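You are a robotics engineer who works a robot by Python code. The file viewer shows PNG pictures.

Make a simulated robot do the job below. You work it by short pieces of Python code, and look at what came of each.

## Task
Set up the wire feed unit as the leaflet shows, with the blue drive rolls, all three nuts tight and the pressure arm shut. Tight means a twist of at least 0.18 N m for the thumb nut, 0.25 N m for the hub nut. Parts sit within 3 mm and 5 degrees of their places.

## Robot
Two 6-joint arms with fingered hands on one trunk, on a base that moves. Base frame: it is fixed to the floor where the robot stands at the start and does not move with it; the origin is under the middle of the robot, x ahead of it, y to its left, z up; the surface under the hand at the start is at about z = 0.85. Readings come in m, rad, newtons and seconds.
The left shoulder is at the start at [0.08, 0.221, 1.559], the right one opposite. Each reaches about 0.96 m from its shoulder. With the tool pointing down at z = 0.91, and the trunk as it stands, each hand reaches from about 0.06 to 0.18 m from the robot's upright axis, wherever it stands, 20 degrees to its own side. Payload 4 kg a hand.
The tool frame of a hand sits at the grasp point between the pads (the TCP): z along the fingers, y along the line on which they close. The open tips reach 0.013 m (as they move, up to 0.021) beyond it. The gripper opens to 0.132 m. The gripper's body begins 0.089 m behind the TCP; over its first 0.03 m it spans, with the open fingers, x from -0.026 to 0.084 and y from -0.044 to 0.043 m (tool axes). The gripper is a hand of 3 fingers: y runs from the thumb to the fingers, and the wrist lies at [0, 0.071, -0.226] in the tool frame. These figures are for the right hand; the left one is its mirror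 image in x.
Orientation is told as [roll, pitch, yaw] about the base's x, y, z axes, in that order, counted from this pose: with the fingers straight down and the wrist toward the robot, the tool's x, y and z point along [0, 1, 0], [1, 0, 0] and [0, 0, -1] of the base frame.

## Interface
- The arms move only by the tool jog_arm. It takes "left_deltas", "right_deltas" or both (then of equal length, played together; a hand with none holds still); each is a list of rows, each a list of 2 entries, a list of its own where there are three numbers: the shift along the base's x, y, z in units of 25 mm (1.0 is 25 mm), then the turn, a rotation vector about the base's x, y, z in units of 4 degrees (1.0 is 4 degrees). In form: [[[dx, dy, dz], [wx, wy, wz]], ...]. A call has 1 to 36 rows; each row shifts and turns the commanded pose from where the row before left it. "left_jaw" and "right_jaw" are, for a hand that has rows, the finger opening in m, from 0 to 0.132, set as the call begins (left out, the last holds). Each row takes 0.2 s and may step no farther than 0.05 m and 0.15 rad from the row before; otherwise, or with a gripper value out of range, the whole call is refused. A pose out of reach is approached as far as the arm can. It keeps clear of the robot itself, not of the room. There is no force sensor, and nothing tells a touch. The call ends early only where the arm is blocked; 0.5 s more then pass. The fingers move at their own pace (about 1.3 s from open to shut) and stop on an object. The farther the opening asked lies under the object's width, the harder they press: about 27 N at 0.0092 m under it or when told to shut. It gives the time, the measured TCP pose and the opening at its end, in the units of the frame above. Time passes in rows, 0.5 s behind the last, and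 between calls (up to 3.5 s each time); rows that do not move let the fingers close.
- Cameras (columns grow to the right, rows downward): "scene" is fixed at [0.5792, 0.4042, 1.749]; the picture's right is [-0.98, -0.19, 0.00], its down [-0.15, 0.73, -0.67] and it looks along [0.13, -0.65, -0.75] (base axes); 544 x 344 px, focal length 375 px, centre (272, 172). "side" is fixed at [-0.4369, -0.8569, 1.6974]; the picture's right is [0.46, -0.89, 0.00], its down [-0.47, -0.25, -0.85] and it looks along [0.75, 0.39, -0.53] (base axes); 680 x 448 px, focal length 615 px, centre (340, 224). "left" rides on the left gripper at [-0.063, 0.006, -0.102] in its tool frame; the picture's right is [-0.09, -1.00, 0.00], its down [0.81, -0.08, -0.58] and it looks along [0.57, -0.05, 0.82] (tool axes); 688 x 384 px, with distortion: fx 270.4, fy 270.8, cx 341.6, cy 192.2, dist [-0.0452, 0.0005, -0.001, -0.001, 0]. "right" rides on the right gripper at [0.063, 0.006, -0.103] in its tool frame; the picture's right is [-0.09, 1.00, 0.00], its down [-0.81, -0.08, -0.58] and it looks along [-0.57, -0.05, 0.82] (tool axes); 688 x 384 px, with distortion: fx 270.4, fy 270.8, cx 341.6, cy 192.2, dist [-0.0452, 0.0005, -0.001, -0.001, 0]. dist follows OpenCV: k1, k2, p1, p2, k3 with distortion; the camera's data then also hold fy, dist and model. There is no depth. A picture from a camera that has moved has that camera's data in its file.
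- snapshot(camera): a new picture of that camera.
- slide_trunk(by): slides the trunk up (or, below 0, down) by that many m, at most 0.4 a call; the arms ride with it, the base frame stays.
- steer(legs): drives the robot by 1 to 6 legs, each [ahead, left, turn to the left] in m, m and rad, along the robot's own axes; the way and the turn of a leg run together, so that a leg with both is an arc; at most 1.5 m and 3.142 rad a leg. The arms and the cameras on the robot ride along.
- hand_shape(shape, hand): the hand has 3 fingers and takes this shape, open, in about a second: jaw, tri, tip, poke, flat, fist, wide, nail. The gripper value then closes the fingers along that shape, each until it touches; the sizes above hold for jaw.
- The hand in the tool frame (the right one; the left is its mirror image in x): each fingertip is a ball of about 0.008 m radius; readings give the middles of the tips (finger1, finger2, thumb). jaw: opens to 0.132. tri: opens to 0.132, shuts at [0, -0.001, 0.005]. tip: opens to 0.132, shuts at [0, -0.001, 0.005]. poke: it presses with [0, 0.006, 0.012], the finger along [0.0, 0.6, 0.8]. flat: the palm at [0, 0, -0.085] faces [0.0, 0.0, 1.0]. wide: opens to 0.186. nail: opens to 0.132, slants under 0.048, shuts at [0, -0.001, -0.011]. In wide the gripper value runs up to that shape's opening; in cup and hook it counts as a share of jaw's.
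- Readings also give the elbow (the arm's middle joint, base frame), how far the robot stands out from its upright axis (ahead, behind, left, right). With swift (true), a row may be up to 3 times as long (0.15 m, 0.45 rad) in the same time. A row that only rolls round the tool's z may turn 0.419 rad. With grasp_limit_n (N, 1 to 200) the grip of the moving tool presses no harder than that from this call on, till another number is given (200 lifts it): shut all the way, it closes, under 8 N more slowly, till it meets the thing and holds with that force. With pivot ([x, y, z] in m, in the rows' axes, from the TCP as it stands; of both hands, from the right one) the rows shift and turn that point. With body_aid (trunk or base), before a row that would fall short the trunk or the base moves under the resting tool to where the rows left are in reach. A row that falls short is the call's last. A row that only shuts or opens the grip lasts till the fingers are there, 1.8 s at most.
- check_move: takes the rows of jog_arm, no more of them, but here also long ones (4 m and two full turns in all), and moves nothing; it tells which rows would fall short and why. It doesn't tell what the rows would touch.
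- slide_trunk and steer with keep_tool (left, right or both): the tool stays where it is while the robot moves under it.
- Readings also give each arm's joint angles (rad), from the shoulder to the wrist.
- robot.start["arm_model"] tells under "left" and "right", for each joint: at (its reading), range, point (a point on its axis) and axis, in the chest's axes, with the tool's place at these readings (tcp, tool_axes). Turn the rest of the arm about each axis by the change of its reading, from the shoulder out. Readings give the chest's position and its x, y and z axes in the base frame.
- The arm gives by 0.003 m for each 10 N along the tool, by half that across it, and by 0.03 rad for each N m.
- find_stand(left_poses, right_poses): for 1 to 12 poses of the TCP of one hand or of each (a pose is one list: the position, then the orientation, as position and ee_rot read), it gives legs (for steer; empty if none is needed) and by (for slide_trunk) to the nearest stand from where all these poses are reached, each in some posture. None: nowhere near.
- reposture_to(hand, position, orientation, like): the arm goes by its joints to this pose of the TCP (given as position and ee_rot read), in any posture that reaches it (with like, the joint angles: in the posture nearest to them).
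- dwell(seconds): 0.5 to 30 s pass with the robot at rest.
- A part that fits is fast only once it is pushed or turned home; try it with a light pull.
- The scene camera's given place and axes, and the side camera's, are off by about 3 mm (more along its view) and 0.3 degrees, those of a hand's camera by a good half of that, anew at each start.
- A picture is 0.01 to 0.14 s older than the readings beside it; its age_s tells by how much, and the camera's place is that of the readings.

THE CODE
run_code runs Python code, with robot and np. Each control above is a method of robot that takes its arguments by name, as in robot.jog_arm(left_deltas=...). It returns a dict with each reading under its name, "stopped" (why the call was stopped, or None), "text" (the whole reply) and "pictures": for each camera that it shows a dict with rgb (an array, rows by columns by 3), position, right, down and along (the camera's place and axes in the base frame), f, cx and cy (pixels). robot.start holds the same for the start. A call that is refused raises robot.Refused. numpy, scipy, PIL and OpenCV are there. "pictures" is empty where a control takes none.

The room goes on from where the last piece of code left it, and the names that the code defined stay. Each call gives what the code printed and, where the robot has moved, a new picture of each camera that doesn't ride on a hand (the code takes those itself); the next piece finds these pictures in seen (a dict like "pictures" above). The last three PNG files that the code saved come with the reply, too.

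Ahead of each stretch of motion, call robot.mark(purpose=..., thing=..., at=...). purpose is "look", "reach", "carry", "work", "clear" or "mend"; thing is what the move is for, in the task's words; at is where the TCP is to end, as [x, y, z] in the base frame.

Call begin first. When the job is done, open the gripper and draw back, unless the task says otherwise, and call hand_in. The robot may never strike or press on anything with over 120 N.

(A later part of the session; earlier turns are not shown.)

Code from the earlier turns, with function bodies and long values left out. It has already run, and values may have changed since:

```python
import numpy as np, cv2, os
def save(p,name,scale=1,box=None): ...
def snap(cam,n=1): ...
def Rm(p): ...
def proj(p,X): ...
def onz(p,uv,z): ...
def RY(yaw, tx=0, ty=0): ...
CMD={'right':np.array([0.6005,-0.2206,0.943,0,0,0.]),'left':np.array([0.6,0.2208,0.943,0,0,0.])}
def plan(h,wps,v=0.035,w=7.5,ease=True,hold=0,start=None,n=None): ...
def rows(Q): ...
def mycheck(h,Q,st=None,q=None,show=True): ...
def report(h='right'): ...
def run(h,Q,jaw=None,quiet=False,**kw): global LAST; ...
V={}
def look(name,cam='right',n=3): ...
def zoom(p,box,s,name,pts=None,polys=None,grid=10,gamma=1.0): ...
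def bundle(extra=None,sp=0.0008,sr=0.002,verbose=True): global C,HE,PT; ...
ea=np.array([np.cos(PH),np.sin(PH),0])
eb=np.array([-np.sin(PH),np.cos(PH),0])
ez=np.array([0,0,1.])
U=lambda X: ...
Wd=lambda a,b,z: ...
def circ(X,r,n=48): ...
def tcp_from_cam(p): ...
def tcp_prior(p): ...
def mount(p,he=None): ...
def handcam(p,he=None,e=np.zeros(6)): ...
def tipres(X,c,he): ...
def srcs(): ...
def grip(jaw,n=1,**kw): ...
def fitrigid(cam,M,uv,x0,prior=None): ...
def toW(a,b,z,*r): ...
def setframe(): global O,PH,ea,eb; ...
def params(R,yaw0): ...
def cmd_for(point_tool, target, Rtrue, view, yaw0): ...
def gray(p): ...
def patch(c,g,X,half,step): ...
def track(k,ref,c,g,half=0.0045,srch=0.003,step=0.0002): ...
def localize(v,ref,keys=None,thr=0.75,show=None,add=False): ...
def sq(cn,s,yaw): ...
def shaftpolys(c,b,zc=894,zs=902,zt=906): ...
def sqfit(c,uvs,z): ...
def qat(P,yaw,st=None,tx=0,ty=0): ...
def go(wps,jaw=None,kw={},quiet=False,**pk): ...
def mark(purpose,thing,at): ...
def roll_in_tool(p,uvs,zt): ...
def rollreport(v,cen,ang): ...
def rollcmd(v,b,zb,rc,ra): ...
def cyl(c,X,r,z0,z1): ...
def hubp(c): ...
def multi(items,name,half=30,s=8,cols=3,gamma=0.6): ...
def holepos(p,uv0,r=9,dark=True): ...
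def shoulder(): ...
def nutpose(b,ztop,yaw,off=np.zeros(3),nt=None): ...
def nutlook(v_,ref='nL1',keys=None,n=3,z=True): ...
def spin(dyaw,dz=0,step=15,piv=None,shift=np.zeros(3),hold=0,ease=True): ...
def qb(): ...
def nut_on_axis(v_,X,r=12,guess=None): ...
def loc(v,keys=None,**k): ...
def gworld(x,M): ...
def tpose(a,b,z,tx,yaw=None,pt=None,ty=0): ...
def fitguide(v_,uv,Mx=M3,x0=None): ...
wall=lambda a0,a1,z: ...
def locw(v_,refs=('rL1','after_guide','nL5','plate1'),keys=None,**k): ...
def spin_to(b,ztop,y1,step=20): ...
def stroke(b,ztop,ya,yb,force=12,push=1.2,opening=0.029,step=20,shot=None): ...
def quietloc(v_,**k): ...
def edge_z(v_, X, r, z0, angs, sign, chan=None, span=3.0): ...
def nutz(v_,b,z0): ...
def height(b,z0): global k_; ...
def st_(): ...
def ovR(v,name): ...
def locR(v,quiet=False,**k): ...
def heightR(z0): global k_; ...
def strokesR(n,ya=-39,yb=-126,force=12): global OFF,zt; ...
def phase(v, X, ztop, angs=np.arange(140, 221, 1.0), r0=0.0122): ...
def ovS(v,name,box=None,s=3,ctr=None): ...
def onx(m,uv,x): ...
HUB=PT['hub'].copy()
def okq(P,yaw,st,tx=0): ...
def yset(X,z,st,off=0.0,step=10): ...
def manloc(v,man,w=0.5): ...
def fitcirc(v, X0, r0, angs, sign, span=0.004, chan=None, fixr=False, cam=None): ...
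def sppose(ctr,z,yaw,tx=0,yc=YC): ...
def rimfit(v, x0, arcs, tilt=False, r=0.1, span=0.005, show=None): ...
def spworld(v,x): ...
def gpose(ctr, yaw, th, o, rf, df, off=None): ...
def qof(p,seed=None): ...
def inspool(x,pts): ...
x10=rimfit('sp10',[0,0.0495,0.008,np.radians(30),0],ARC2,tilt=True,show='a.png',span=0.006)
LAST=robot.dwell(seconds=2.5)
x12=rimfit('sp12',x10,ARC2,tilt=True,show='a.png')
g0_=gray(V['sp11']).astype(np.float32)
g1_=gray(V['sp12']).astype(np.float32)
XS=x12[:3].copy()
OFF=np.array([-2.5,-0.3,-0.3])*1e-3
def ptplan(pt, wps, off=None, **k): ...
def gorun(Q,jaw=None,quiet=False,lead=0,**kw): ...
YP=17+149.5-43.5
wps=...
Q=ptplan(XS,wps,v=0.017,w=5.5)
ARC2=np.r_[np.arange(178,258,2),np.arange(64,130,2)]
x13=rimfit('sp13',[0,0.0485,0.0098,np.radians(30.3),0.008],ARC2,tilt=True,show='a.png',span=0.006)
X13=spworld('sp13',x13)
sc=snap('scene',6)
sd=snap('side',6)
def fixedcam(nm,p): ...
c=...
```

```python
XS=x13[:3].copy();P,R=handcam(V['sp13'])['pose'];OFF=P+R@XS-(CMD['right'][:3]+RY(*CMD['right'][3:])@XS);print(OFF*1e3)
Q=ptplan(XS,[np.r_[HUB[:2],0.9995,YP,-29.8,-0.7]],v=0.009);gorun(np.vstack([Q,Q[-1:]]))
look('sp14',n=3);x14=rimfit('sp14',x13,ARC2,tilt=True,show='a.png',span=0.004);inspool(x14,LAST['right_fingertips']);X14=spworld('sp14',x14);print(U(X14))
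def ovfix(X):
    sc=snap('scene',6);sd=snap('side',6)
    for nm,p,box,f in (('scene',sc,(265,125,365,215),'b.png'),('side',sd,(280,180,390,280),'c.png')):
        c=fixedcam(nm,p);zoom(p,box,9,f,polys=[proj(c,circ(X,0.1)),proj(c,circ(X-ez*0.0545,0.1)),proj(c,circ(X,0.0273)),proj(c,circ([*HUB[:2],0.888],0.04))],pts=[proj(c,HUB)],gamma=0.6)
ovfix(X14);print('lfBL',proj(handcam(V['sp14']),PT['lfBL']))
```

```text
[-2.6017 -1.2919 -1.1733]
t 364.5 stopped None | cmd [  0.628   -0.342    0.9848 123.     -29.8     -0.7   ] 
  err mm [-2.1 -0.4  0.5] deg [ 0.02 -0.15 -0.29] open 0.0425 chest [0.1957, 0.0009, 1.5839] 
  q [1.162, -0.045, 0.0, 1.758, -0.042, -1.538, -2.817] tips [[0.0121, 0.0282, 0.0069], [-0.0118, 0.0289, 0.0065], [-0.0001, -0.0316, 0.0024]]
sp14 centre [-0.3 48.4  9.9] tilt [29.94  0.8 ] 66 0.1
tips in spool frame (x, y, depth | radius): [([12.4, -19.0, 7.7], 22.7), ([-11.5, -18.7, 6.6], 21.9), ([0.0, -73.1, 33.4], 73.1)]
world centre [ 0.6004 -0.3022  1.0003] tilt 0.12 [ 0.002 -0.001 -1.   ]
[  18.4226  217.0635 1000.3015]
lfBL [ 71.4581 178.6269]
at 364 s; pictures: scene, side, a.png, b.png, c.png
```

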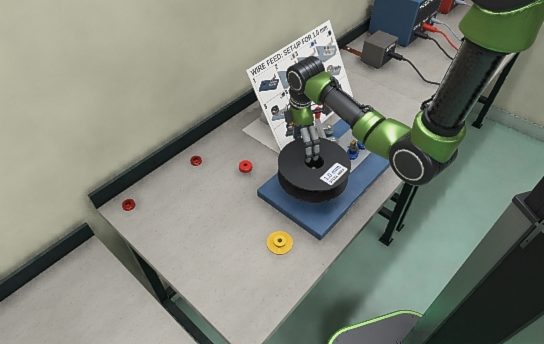

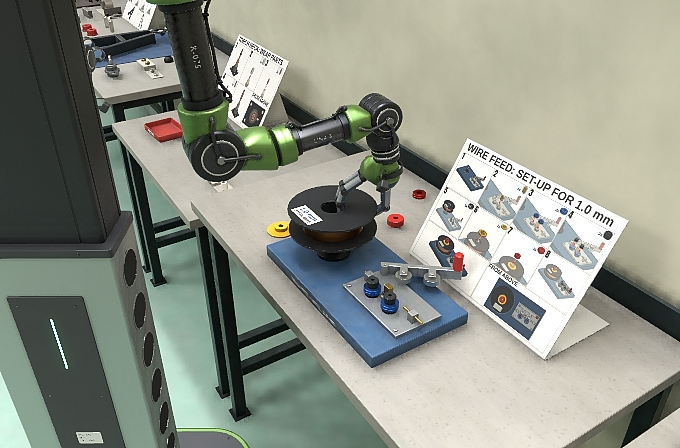

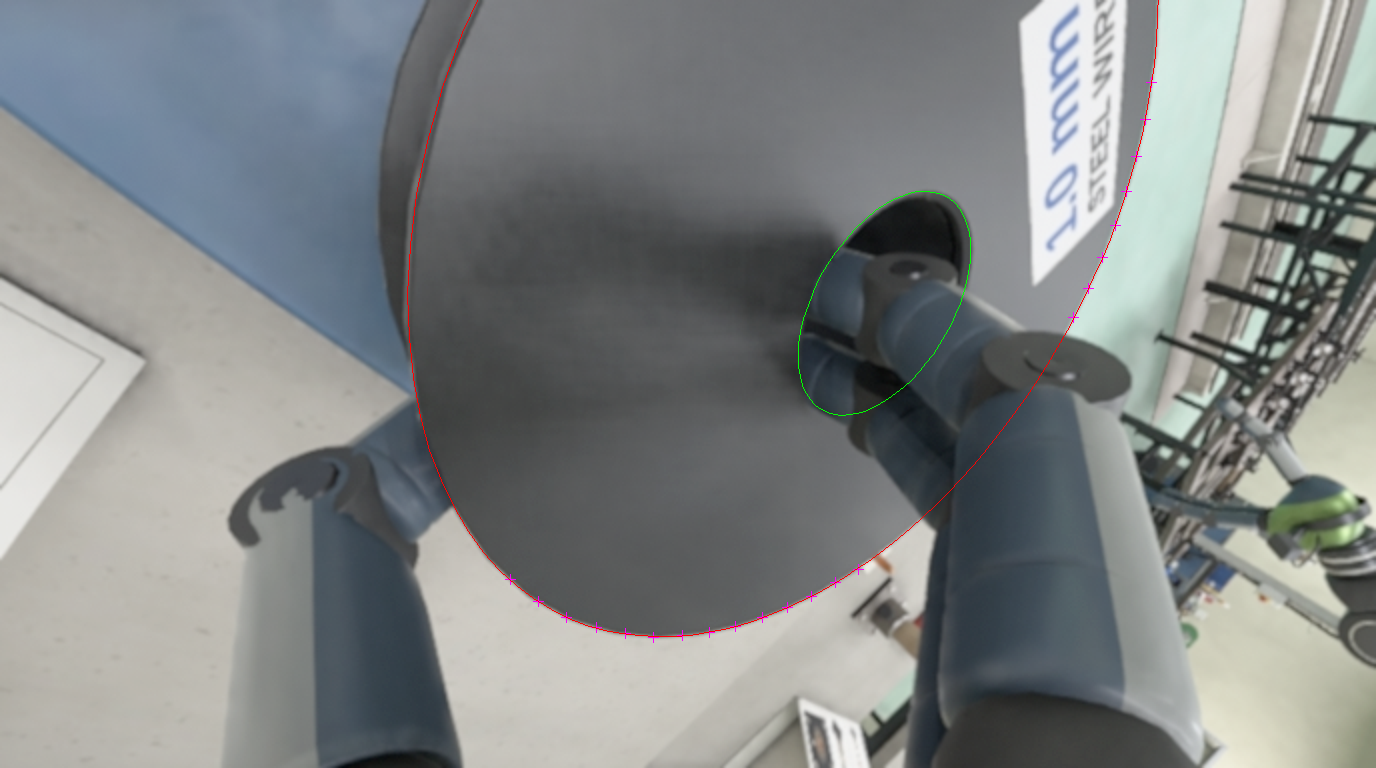

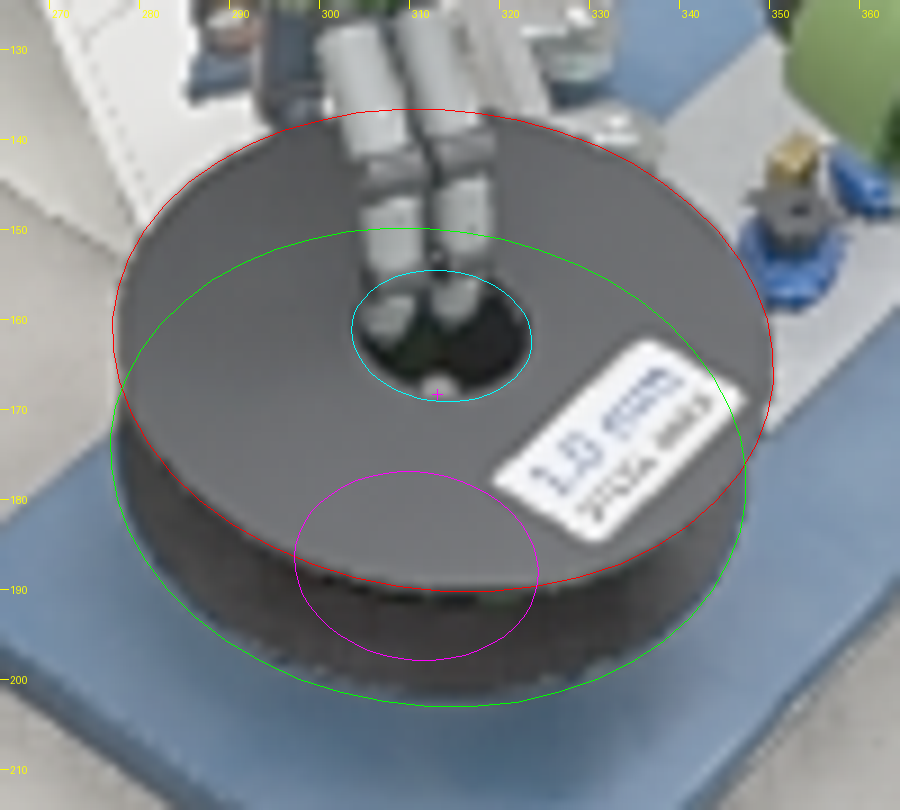

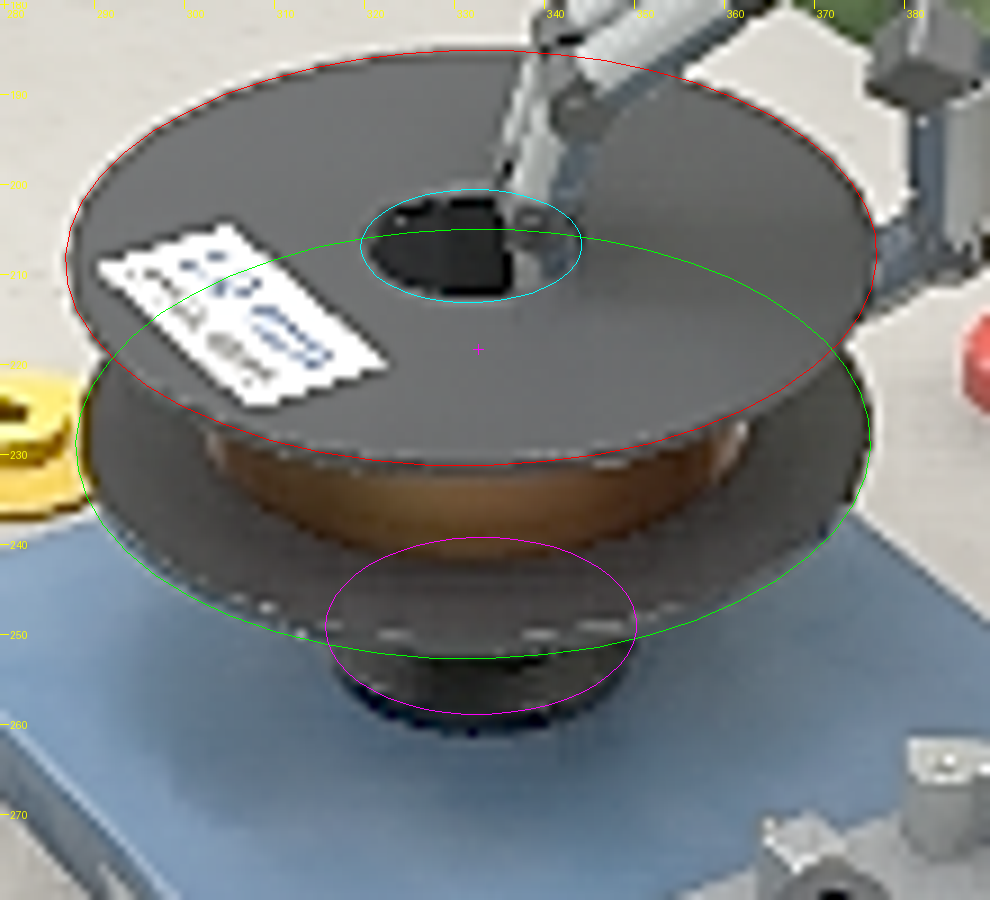

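```python
c0=CMD['right'].copy();T=c0.copy();T[:3]+=-eb*0.0013;T[2]-=0.003;T2=T.copy();T2[2]=c0[2]-0.019
go([T,T2],v=0.004,hold=1)
look('sp15',n=3);x15=rimfit('sp15',x14,ARC2,tilt=True,show='a.png',span=0.005);inspool(x15,LAST['right_fingertips']);X15=spworld('sp15',x15);print(U(X15));ovfix(X15)
```

```text
t 366.0 stopped None | cmd [  0.6274  -0.3431   0.9658 123.     -29.8     -0.7   ] 
  err mm [-2.7 -0.3 -0.3] deg [ 0.12 -0.09 -0.18] open 0.0425 chest [0.1958, 0.0006, 1.5839] 
  q [1.162, -0.045, 0.0, 1.698, -0.042, -1.478, -2.815] tips [[0.0121, 0.0282, 0.0069], [-0.0118, 0.0289, 0.0065], [-0.0001, -0.0316, 0.0024]]
sp15 centre [ 0.3 48.4  9.9] tilt [30.08  0.86] 66 0.08
tips in spool frame (x, y, depth | radius): [([11.8, -18.9, 7.7], 22.3), ([-12.1, -18.6, 6.7], 22.2), ([-0.6, -73.0, 33.6], 73.0)]
world centre [ 0.5991 -0.3036  0.9804] tilt 0.22 [ 0.    -0.004 -1.   ]
[ 17.9836 215.1749 980.3734]
at 366 s; pictures: scene, side, a.png, b.png, c.png
```

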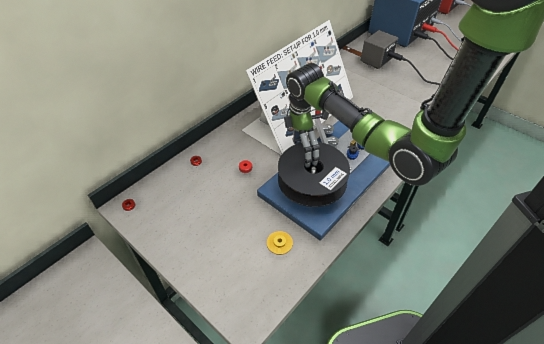

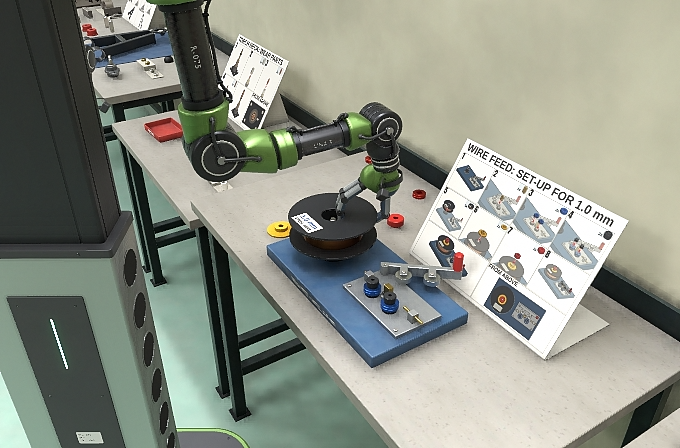

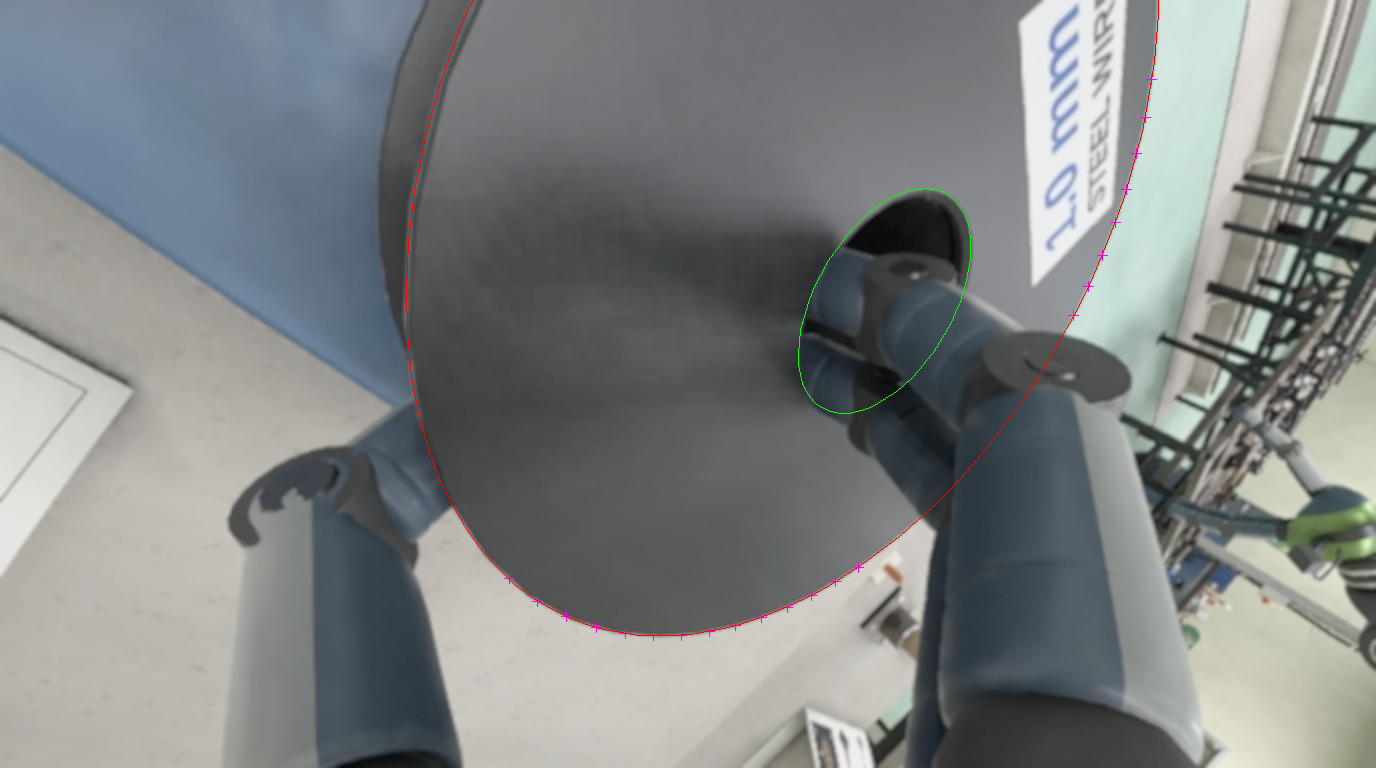

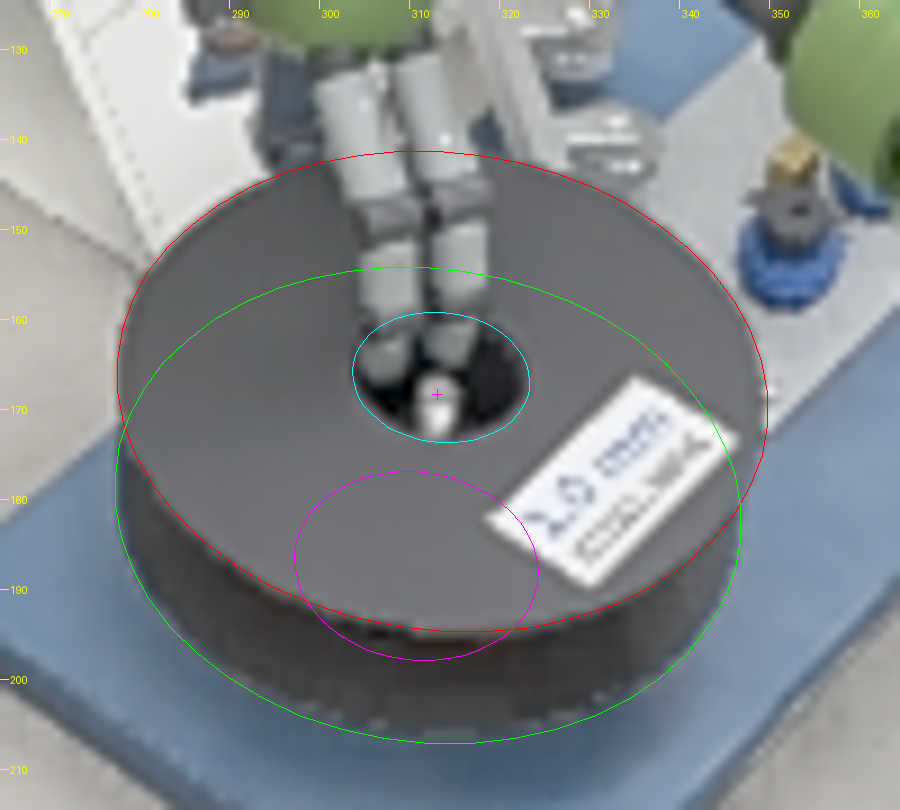

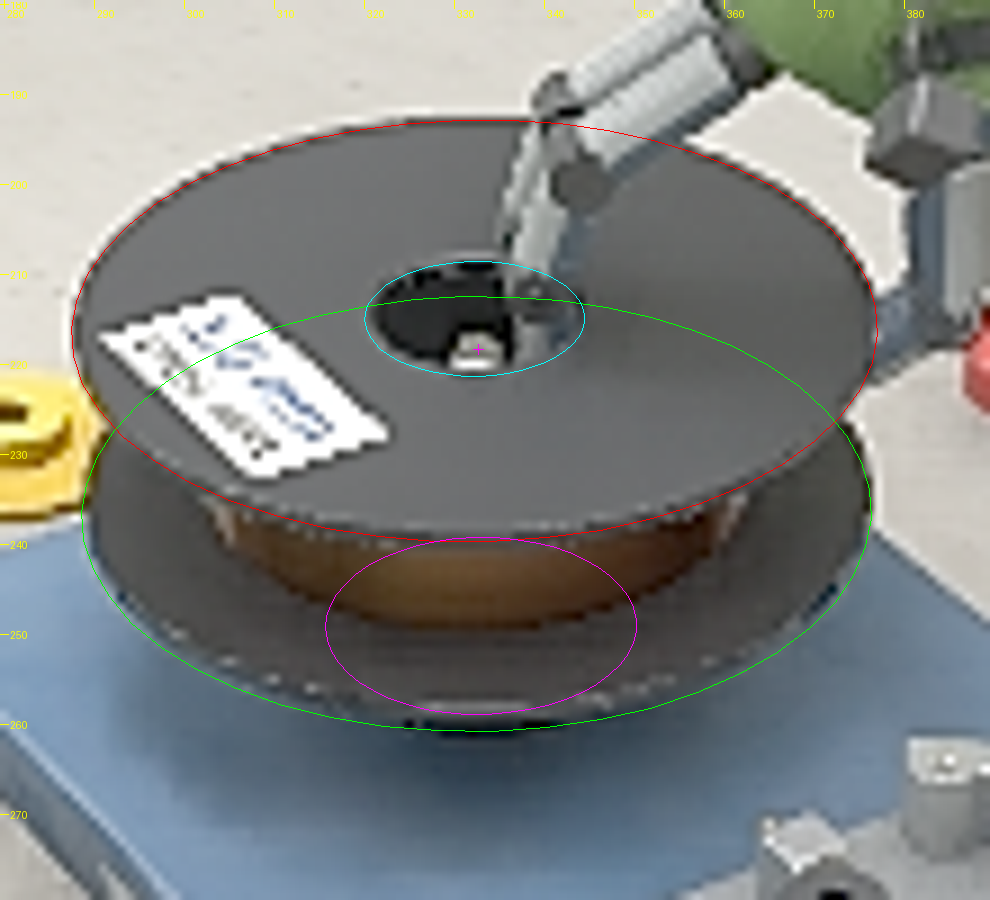

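```python
cs=fixedcam('scene',snap('scene',2))
L4=np.array([onz(cs,np.array([265+u/9-.5,125+v/9-.5]),0.9804) for u,v in ((485,519),(636,375),(738,438),(592,588))]);m_=L4.mean(0)-X15
print('label dir',np.degrees(np.arctan2(m_[1],m_[0])),np.degrees(np.arctan2(*(L4[0]+L4[3]-L4[1]-L4[2])[[1,0]]))+90)
c0=CMD['right'].copy();T=c0.copy();T[2]-=0.0215;T[:3]+=ea*0.0003
go([T],v=0.005,hold=1)
look('sp16',n=3);x16=rimfit('sp16',x15,ARC2,tilt=True,show='a.png',span=0.005);inspool(x16,LAST['right_fingertips']);X16=spworld('sp16',x16);print(U(X16));ovfix(X16)
```

```text
label dir 150.9663928504598 150.11546941890006
t 367.6 stopped None | cmd [  0.6276  -0.3432   0.9443 123.     -29.8     -0.7   ] 
  err mm [-2.7 -0.8 -0.6] deg [ 0.12 -0.09 -0.18] open 0.0425 chest [0.1958, 0.0007, 1.5839] 
  q [1.164, -0.04, 0.0, 1.634, -0.042, -1.419, -2.813] tips [[0.0121, 0.0282, 0.0069], [-0.0118, 0.0289, 0.0065], [-0.0001, -0.0316, 0.0024]]
sp16 centre [-0.1 48.4 10. ] tilt [30.    1.02] 66 0.11
tips in spool frame (x, y, depth | radius): [([12.1, -19.0, 7.6], 22.5), ([-11.7, -18.7, 6.5], 22.1), ([-0.2, -73.1, 33.4], 73.1)]
world centre [ 0.6    -0.3034  0.9599] tilt 0.21 [-0.001 -0.003 -1.   ]
[ 18.6572 215.8064 959.8634]
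at 368 s; pictures: scene, side, a.png, b.png, c.png
```

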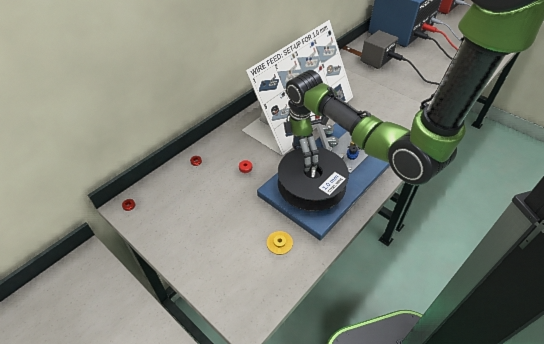

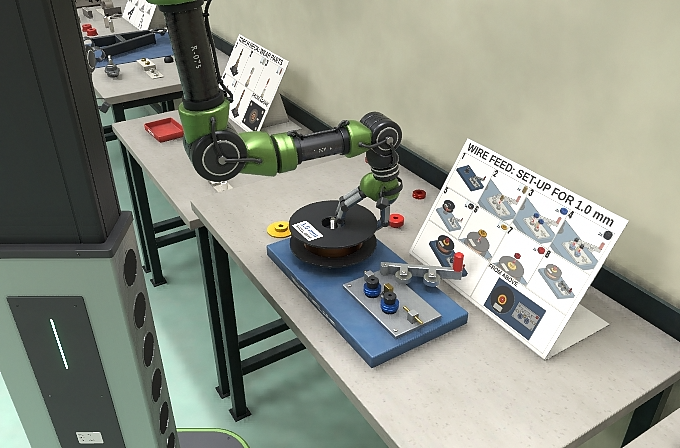

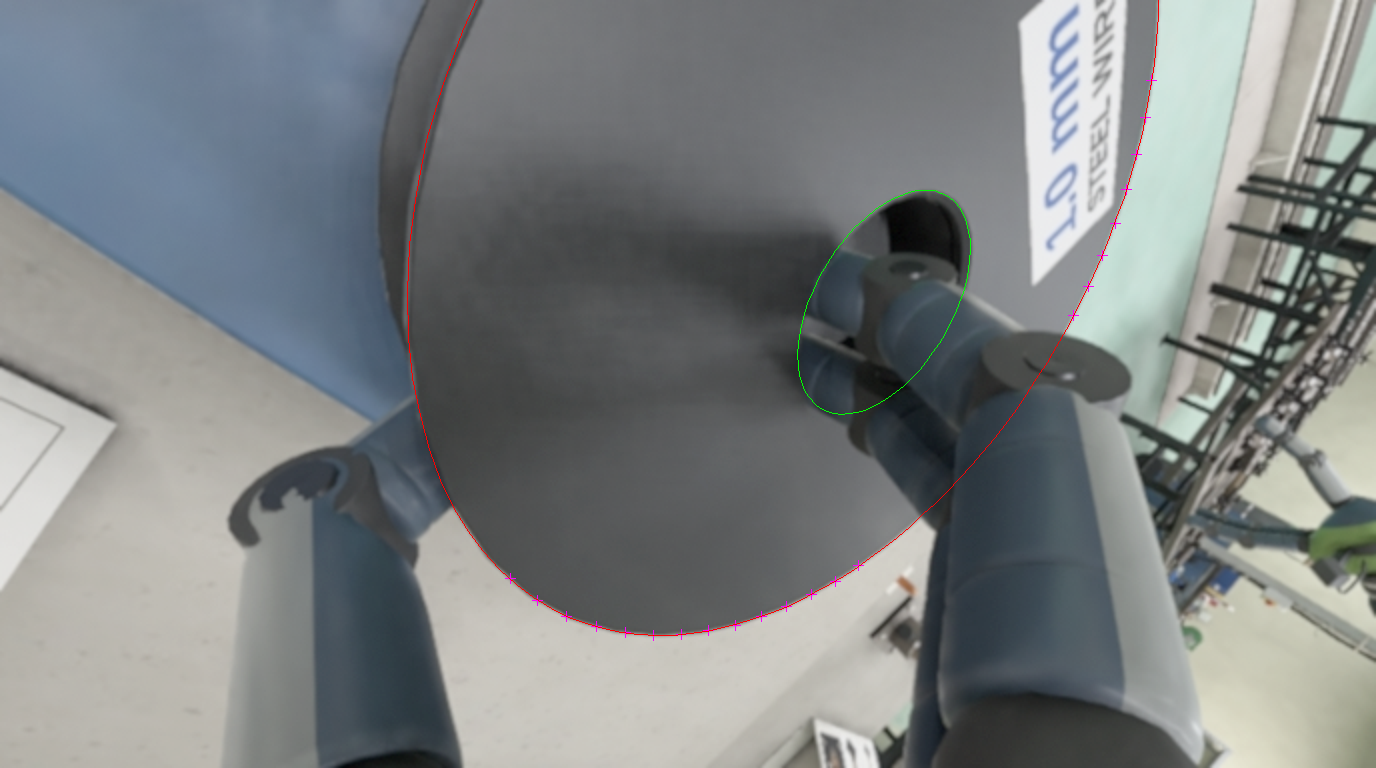

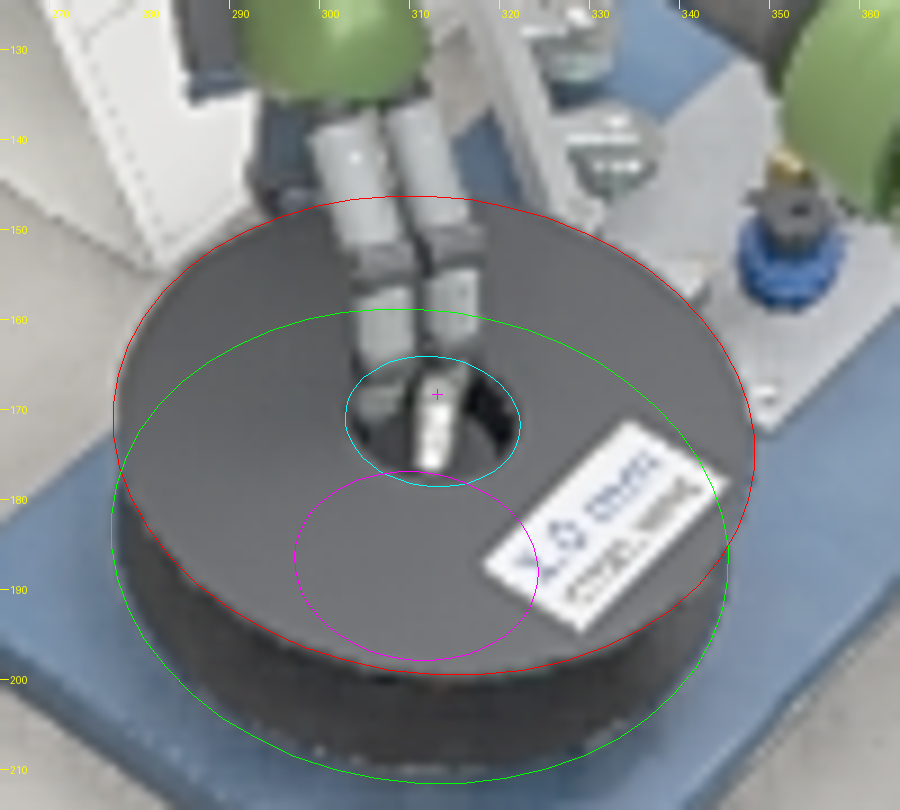

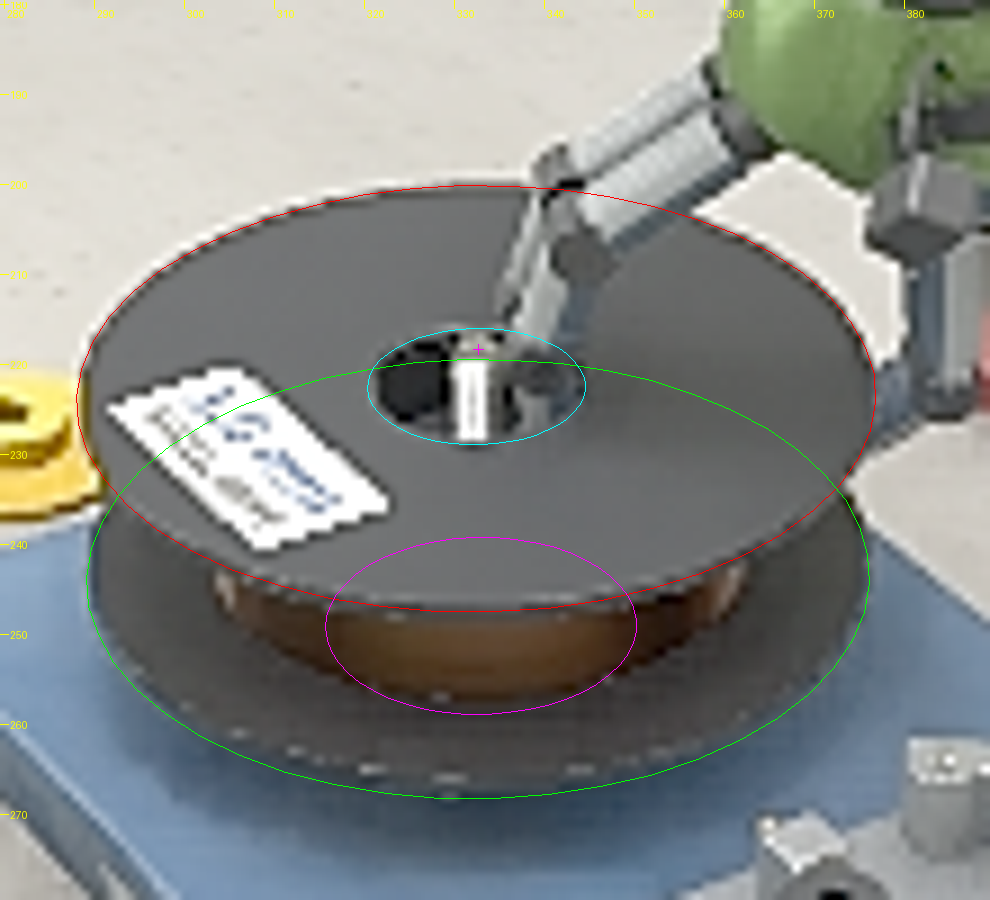

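```python
OFF=np.array([-2.0,-0.2,-0.2])*1e-3
HT=np.r_[HUB[:2],0.943]
T=gpose(HT,YP,35,0.060,17,-8.8);print(T,CMD['right'])
Q=plan('right',[T],v=0.004,w=1.3);gorun(np.vstack([Q,Q[-1:]]),jaw=0.060,lead=1)
look('sp17',n=3)
x17=rimfit('sp17',np.r_[RY(*T[3:]).T@(HT-T[:3]-OFF),np.radians(35),0],ARC2,tilt=True,show='a.png',span=0.006);inspool(x17,LAST['right_fingertips']);X17=spworld('sp17',x17);print(U(X17));ovfix(HT)
```

```text
[  0.6293  -0.3468   0.9343 123.     -35.       0.    ] [  0.6276  -0.3432   0.9443 123.     -29.8     -0.7   ]
t 372.3 stopped None | cmd [  0.6293  -0.3468   0.9343 123.     -35.       0.    ] 
  err mm [-3.2  0.  -2. ] deg [ 0.09 -0.22 -0.21] open 0.0602 chest [0.1924, 0.0025, 1.5844] 
  q [1.18, 0.035, 0.0, 1.499, -0.019, -1.449, -2.838] tips [[0.0118, 0.0385, 0.0058], [-0.012, 0.0386, 0.0056], [-0.0005, -0.0391, 0.0047]]
sp17 centre [ 0.7 45.8 22. ] tilt [35.03  0.21] 66 0.11
tips in spool frame (x, y, depth | radius): [([11.1, -15.3, -9.0], 18.9), ([-12.7, -15.3, -9.3], 19.9), ([-1.3, -79.5, 34.6], 79.5)]
world centre [ 0.5993 -0.3054  0.941 ] tilt 0.08 [ 0.001 -0.001 -1.   ]
[ 19.0607 213.6894 940.9543]
at 372 s; pictures: scene, side, a.png, b.png, c.png
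```

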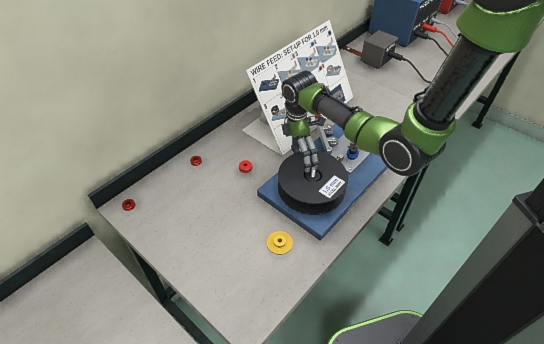

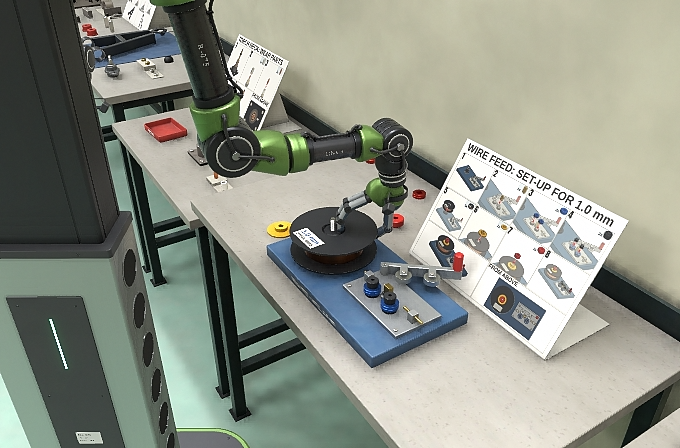

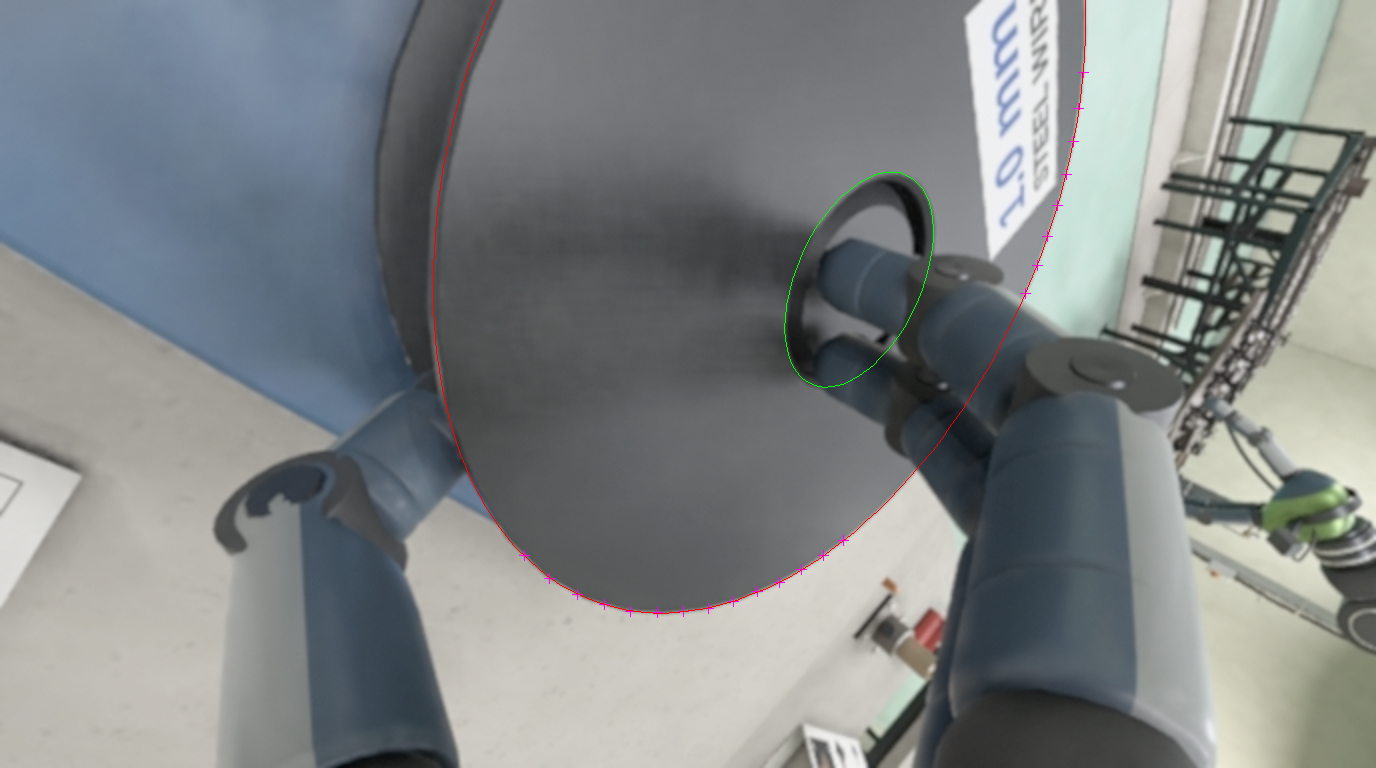

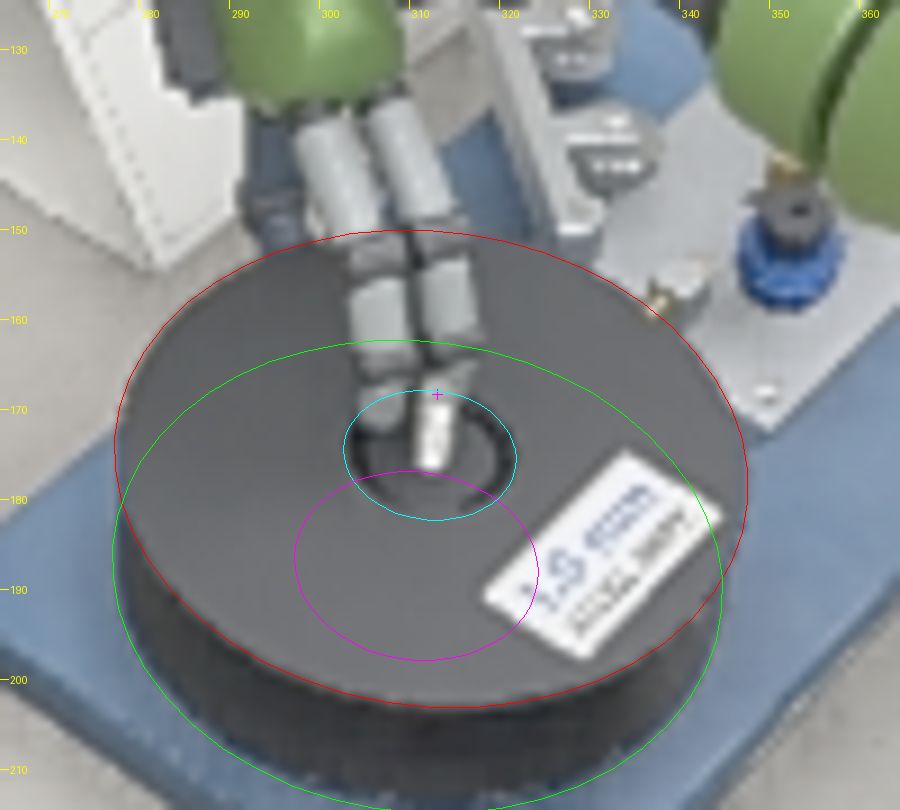

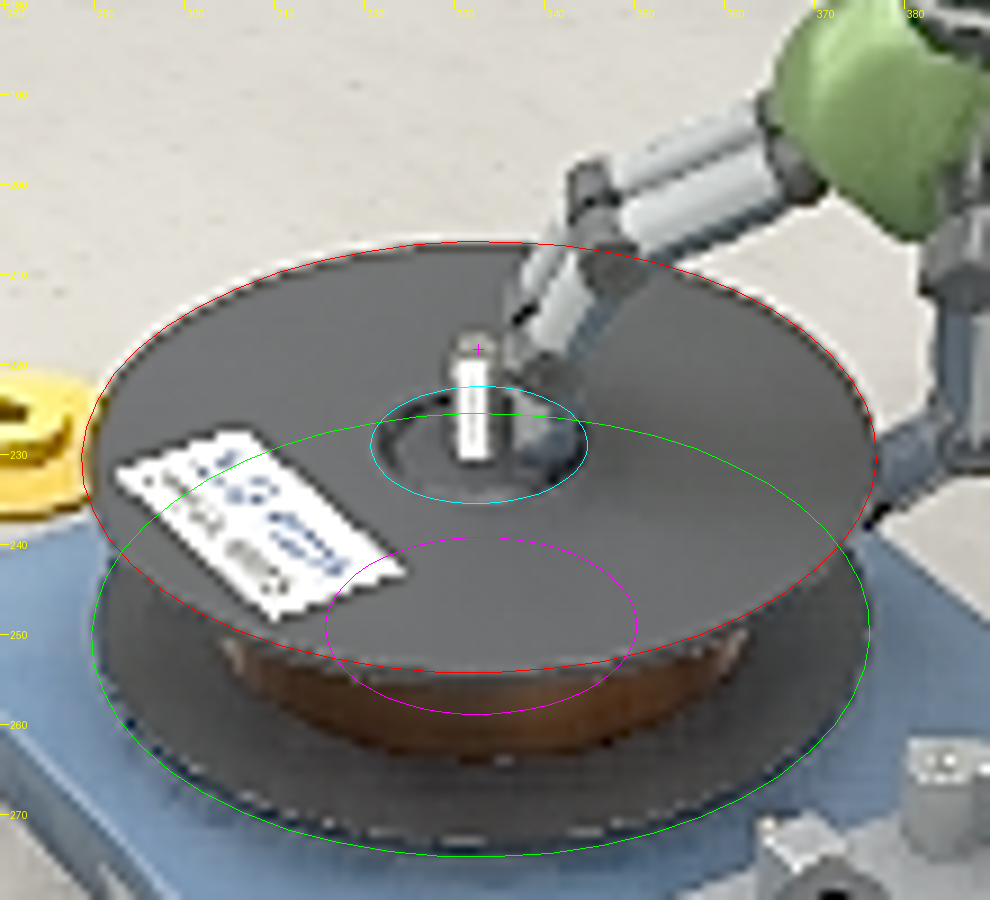

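```python
YL=PT['yellow'].copy();print(YL)
def ovY(v,name,box,s,X,zb=0.8645,zd=0.854,rd=0.034,rb=0.014,rh=0.0063):
    c=C.get(v) or handcam(V[v])
    polys=[proj(c,circ([X[0],X[1],z],r)) for z,r in ((zb,rb),(zd,rd),(zb,rh),(zd,rb),(0.850,rd))]
    zoom(V[v],box,s,name,polys=polys,gamma=0.9)
ovY('sp0','a.png',(320,205,392,265),14,YL)
for v in V:
    p=V[v]
    if 'cmd' in p and v[0]!='w':
        c=C.get(v) or handcam(p);Xc=(YL-c['position'])@Rm(c).T;uv=proj(c,YL)
        if Xc[2]>0.05 and abs(Xc[0]/Xc[2])<1.4 and abs(Xc[1]/Xc[2])<0.8 and 0<uv[0]<688 and -10<uv[1]<384: print(v,uv.round(0),Xc[2].round(2),end=' | ')
ovY('sp4','b.png',(0,0,130,80),9,YL)
```

```text
[ 0.6598 -0.1234  0.8651]
plate1 [681. 149.] 0.26 | leaf2 [522. 212.] 0.43 | nL1 [467. 342.] 0.37 | nL2 [470. 347.] 0.37 | nL3 [471. 352.] 0.36 | nL4 [471. 353.] 0.36 | nL6 [289. 369.] 0.38 | sp0 [357. 243.] 0.35 | sp13 [399. 177.] 0.38 | sp14 [416. 189.] 0.35 | sp15 [427. 197.] 0.34 | sp16 [439. 205.] 0.32 | sp17 [436. 207.] 0.32 |
at 372 s; pictures: a.png, b.png
```

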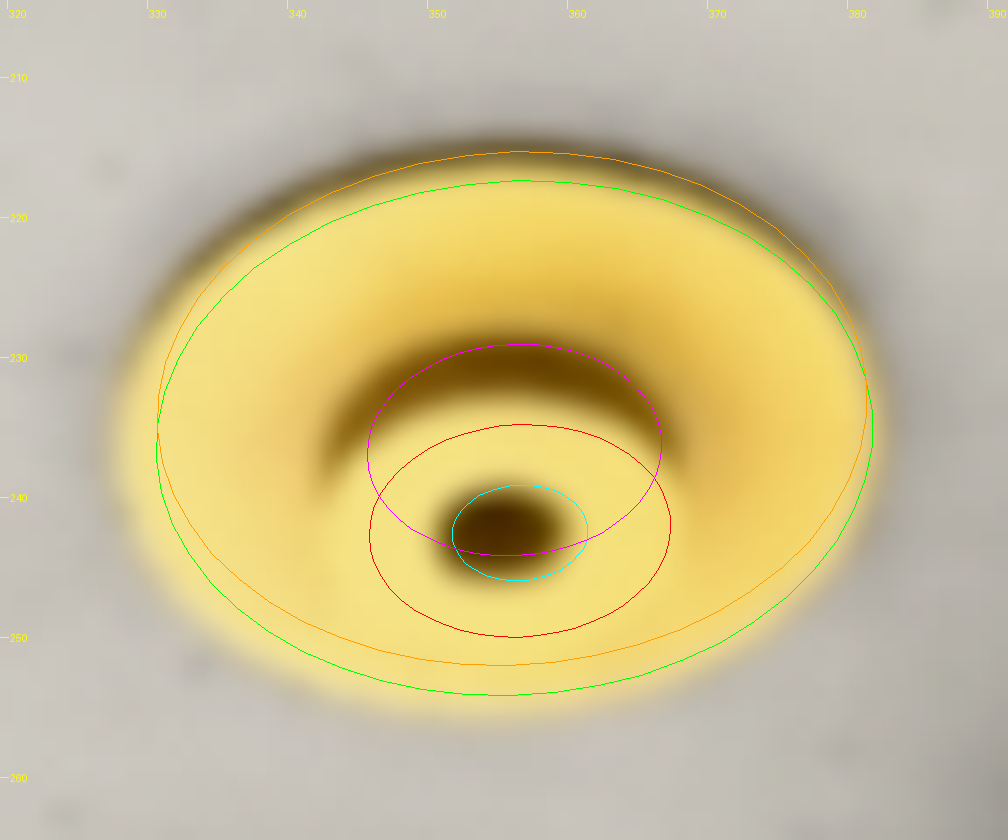

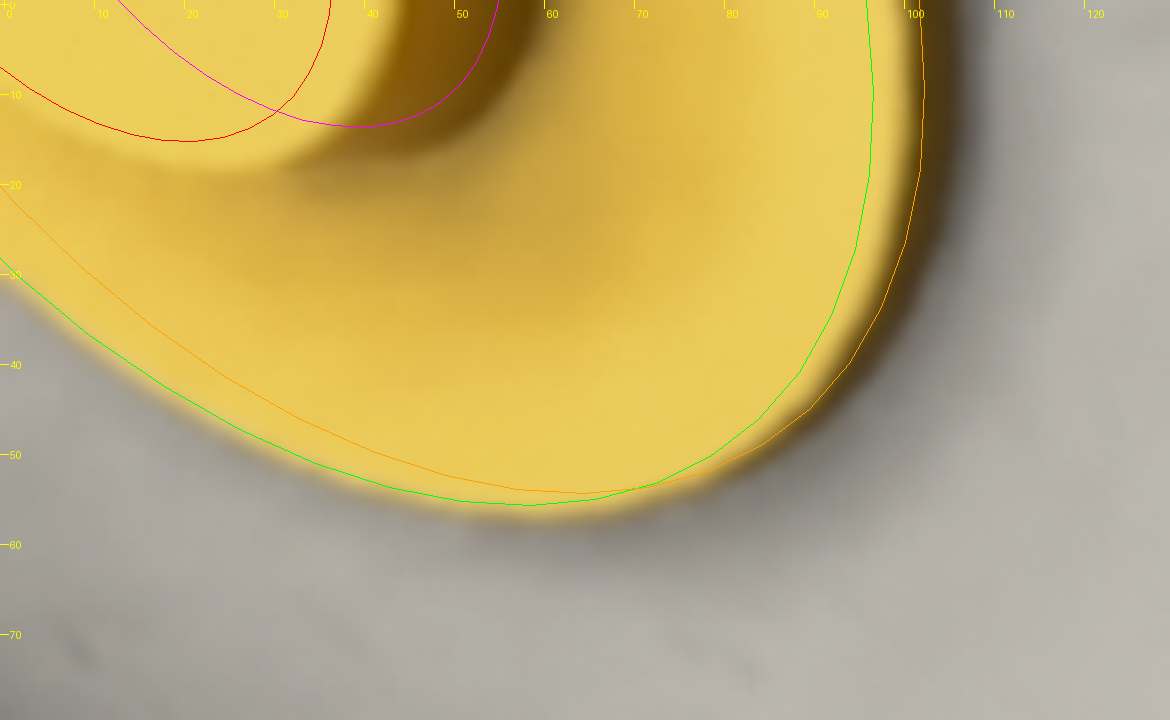

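```python
OFF=np.array([-2.8,-0.3,-1.2])*1e-3
HT=np.r_[HUB[:2],0.9412]
w1=gpose(HT,YP,35,0.060,35,-13);w2=gpose(HT,YP,34,0.060,54,-20);w3=gpose(HT,YP-2,27,0.060,58,-52)
mark('clear','spool',w3[:3])
Q1=plan('right',[w1,w2,w3],v=0.016,w=4);gorun(Q1,quiet=True)
YT=np.array([-0.0003,0.0008,0.003])   # boss top in the tool frame when gripped
T=np.r_[np.r_[YL[:2],0.893]-RY(100)@np.r_[YT[:2],0]-OFF,100,0,0]
mark('reach','yellow disc',np.r_[YL[:2],0.867])
go([np.r_[Wd(75,255,1000)-OFF,113,-13,0],np.r_[Wd(5,370,960)-OFF,103,-2,0],T],jaw=0.047,v=0.04,w=6)
look('y1',n=4);save(V['y1'],'a.png',2)
```

```text
t 376.9 stopped None | cmd [  0.6625  -0.1239   0.8942 100.       0.       0.    ] 
  err mm [-2.7  1.7 -1.3] deg [ 0.28 -0.24 -0.08] open 0.0456 chest [0.1925, 0.0035, 1.5832] 
  q [0.138, -0.188, 0.0, 1.609, -0.682, -1.559, -1.34] tips [[0.0116, 0.0309, 0.005], [-0.012, 0.0312, 0.005], [0.0002, -0.0314, 0.0045]]
at 377 s; pictures: scene, side, a.png
```

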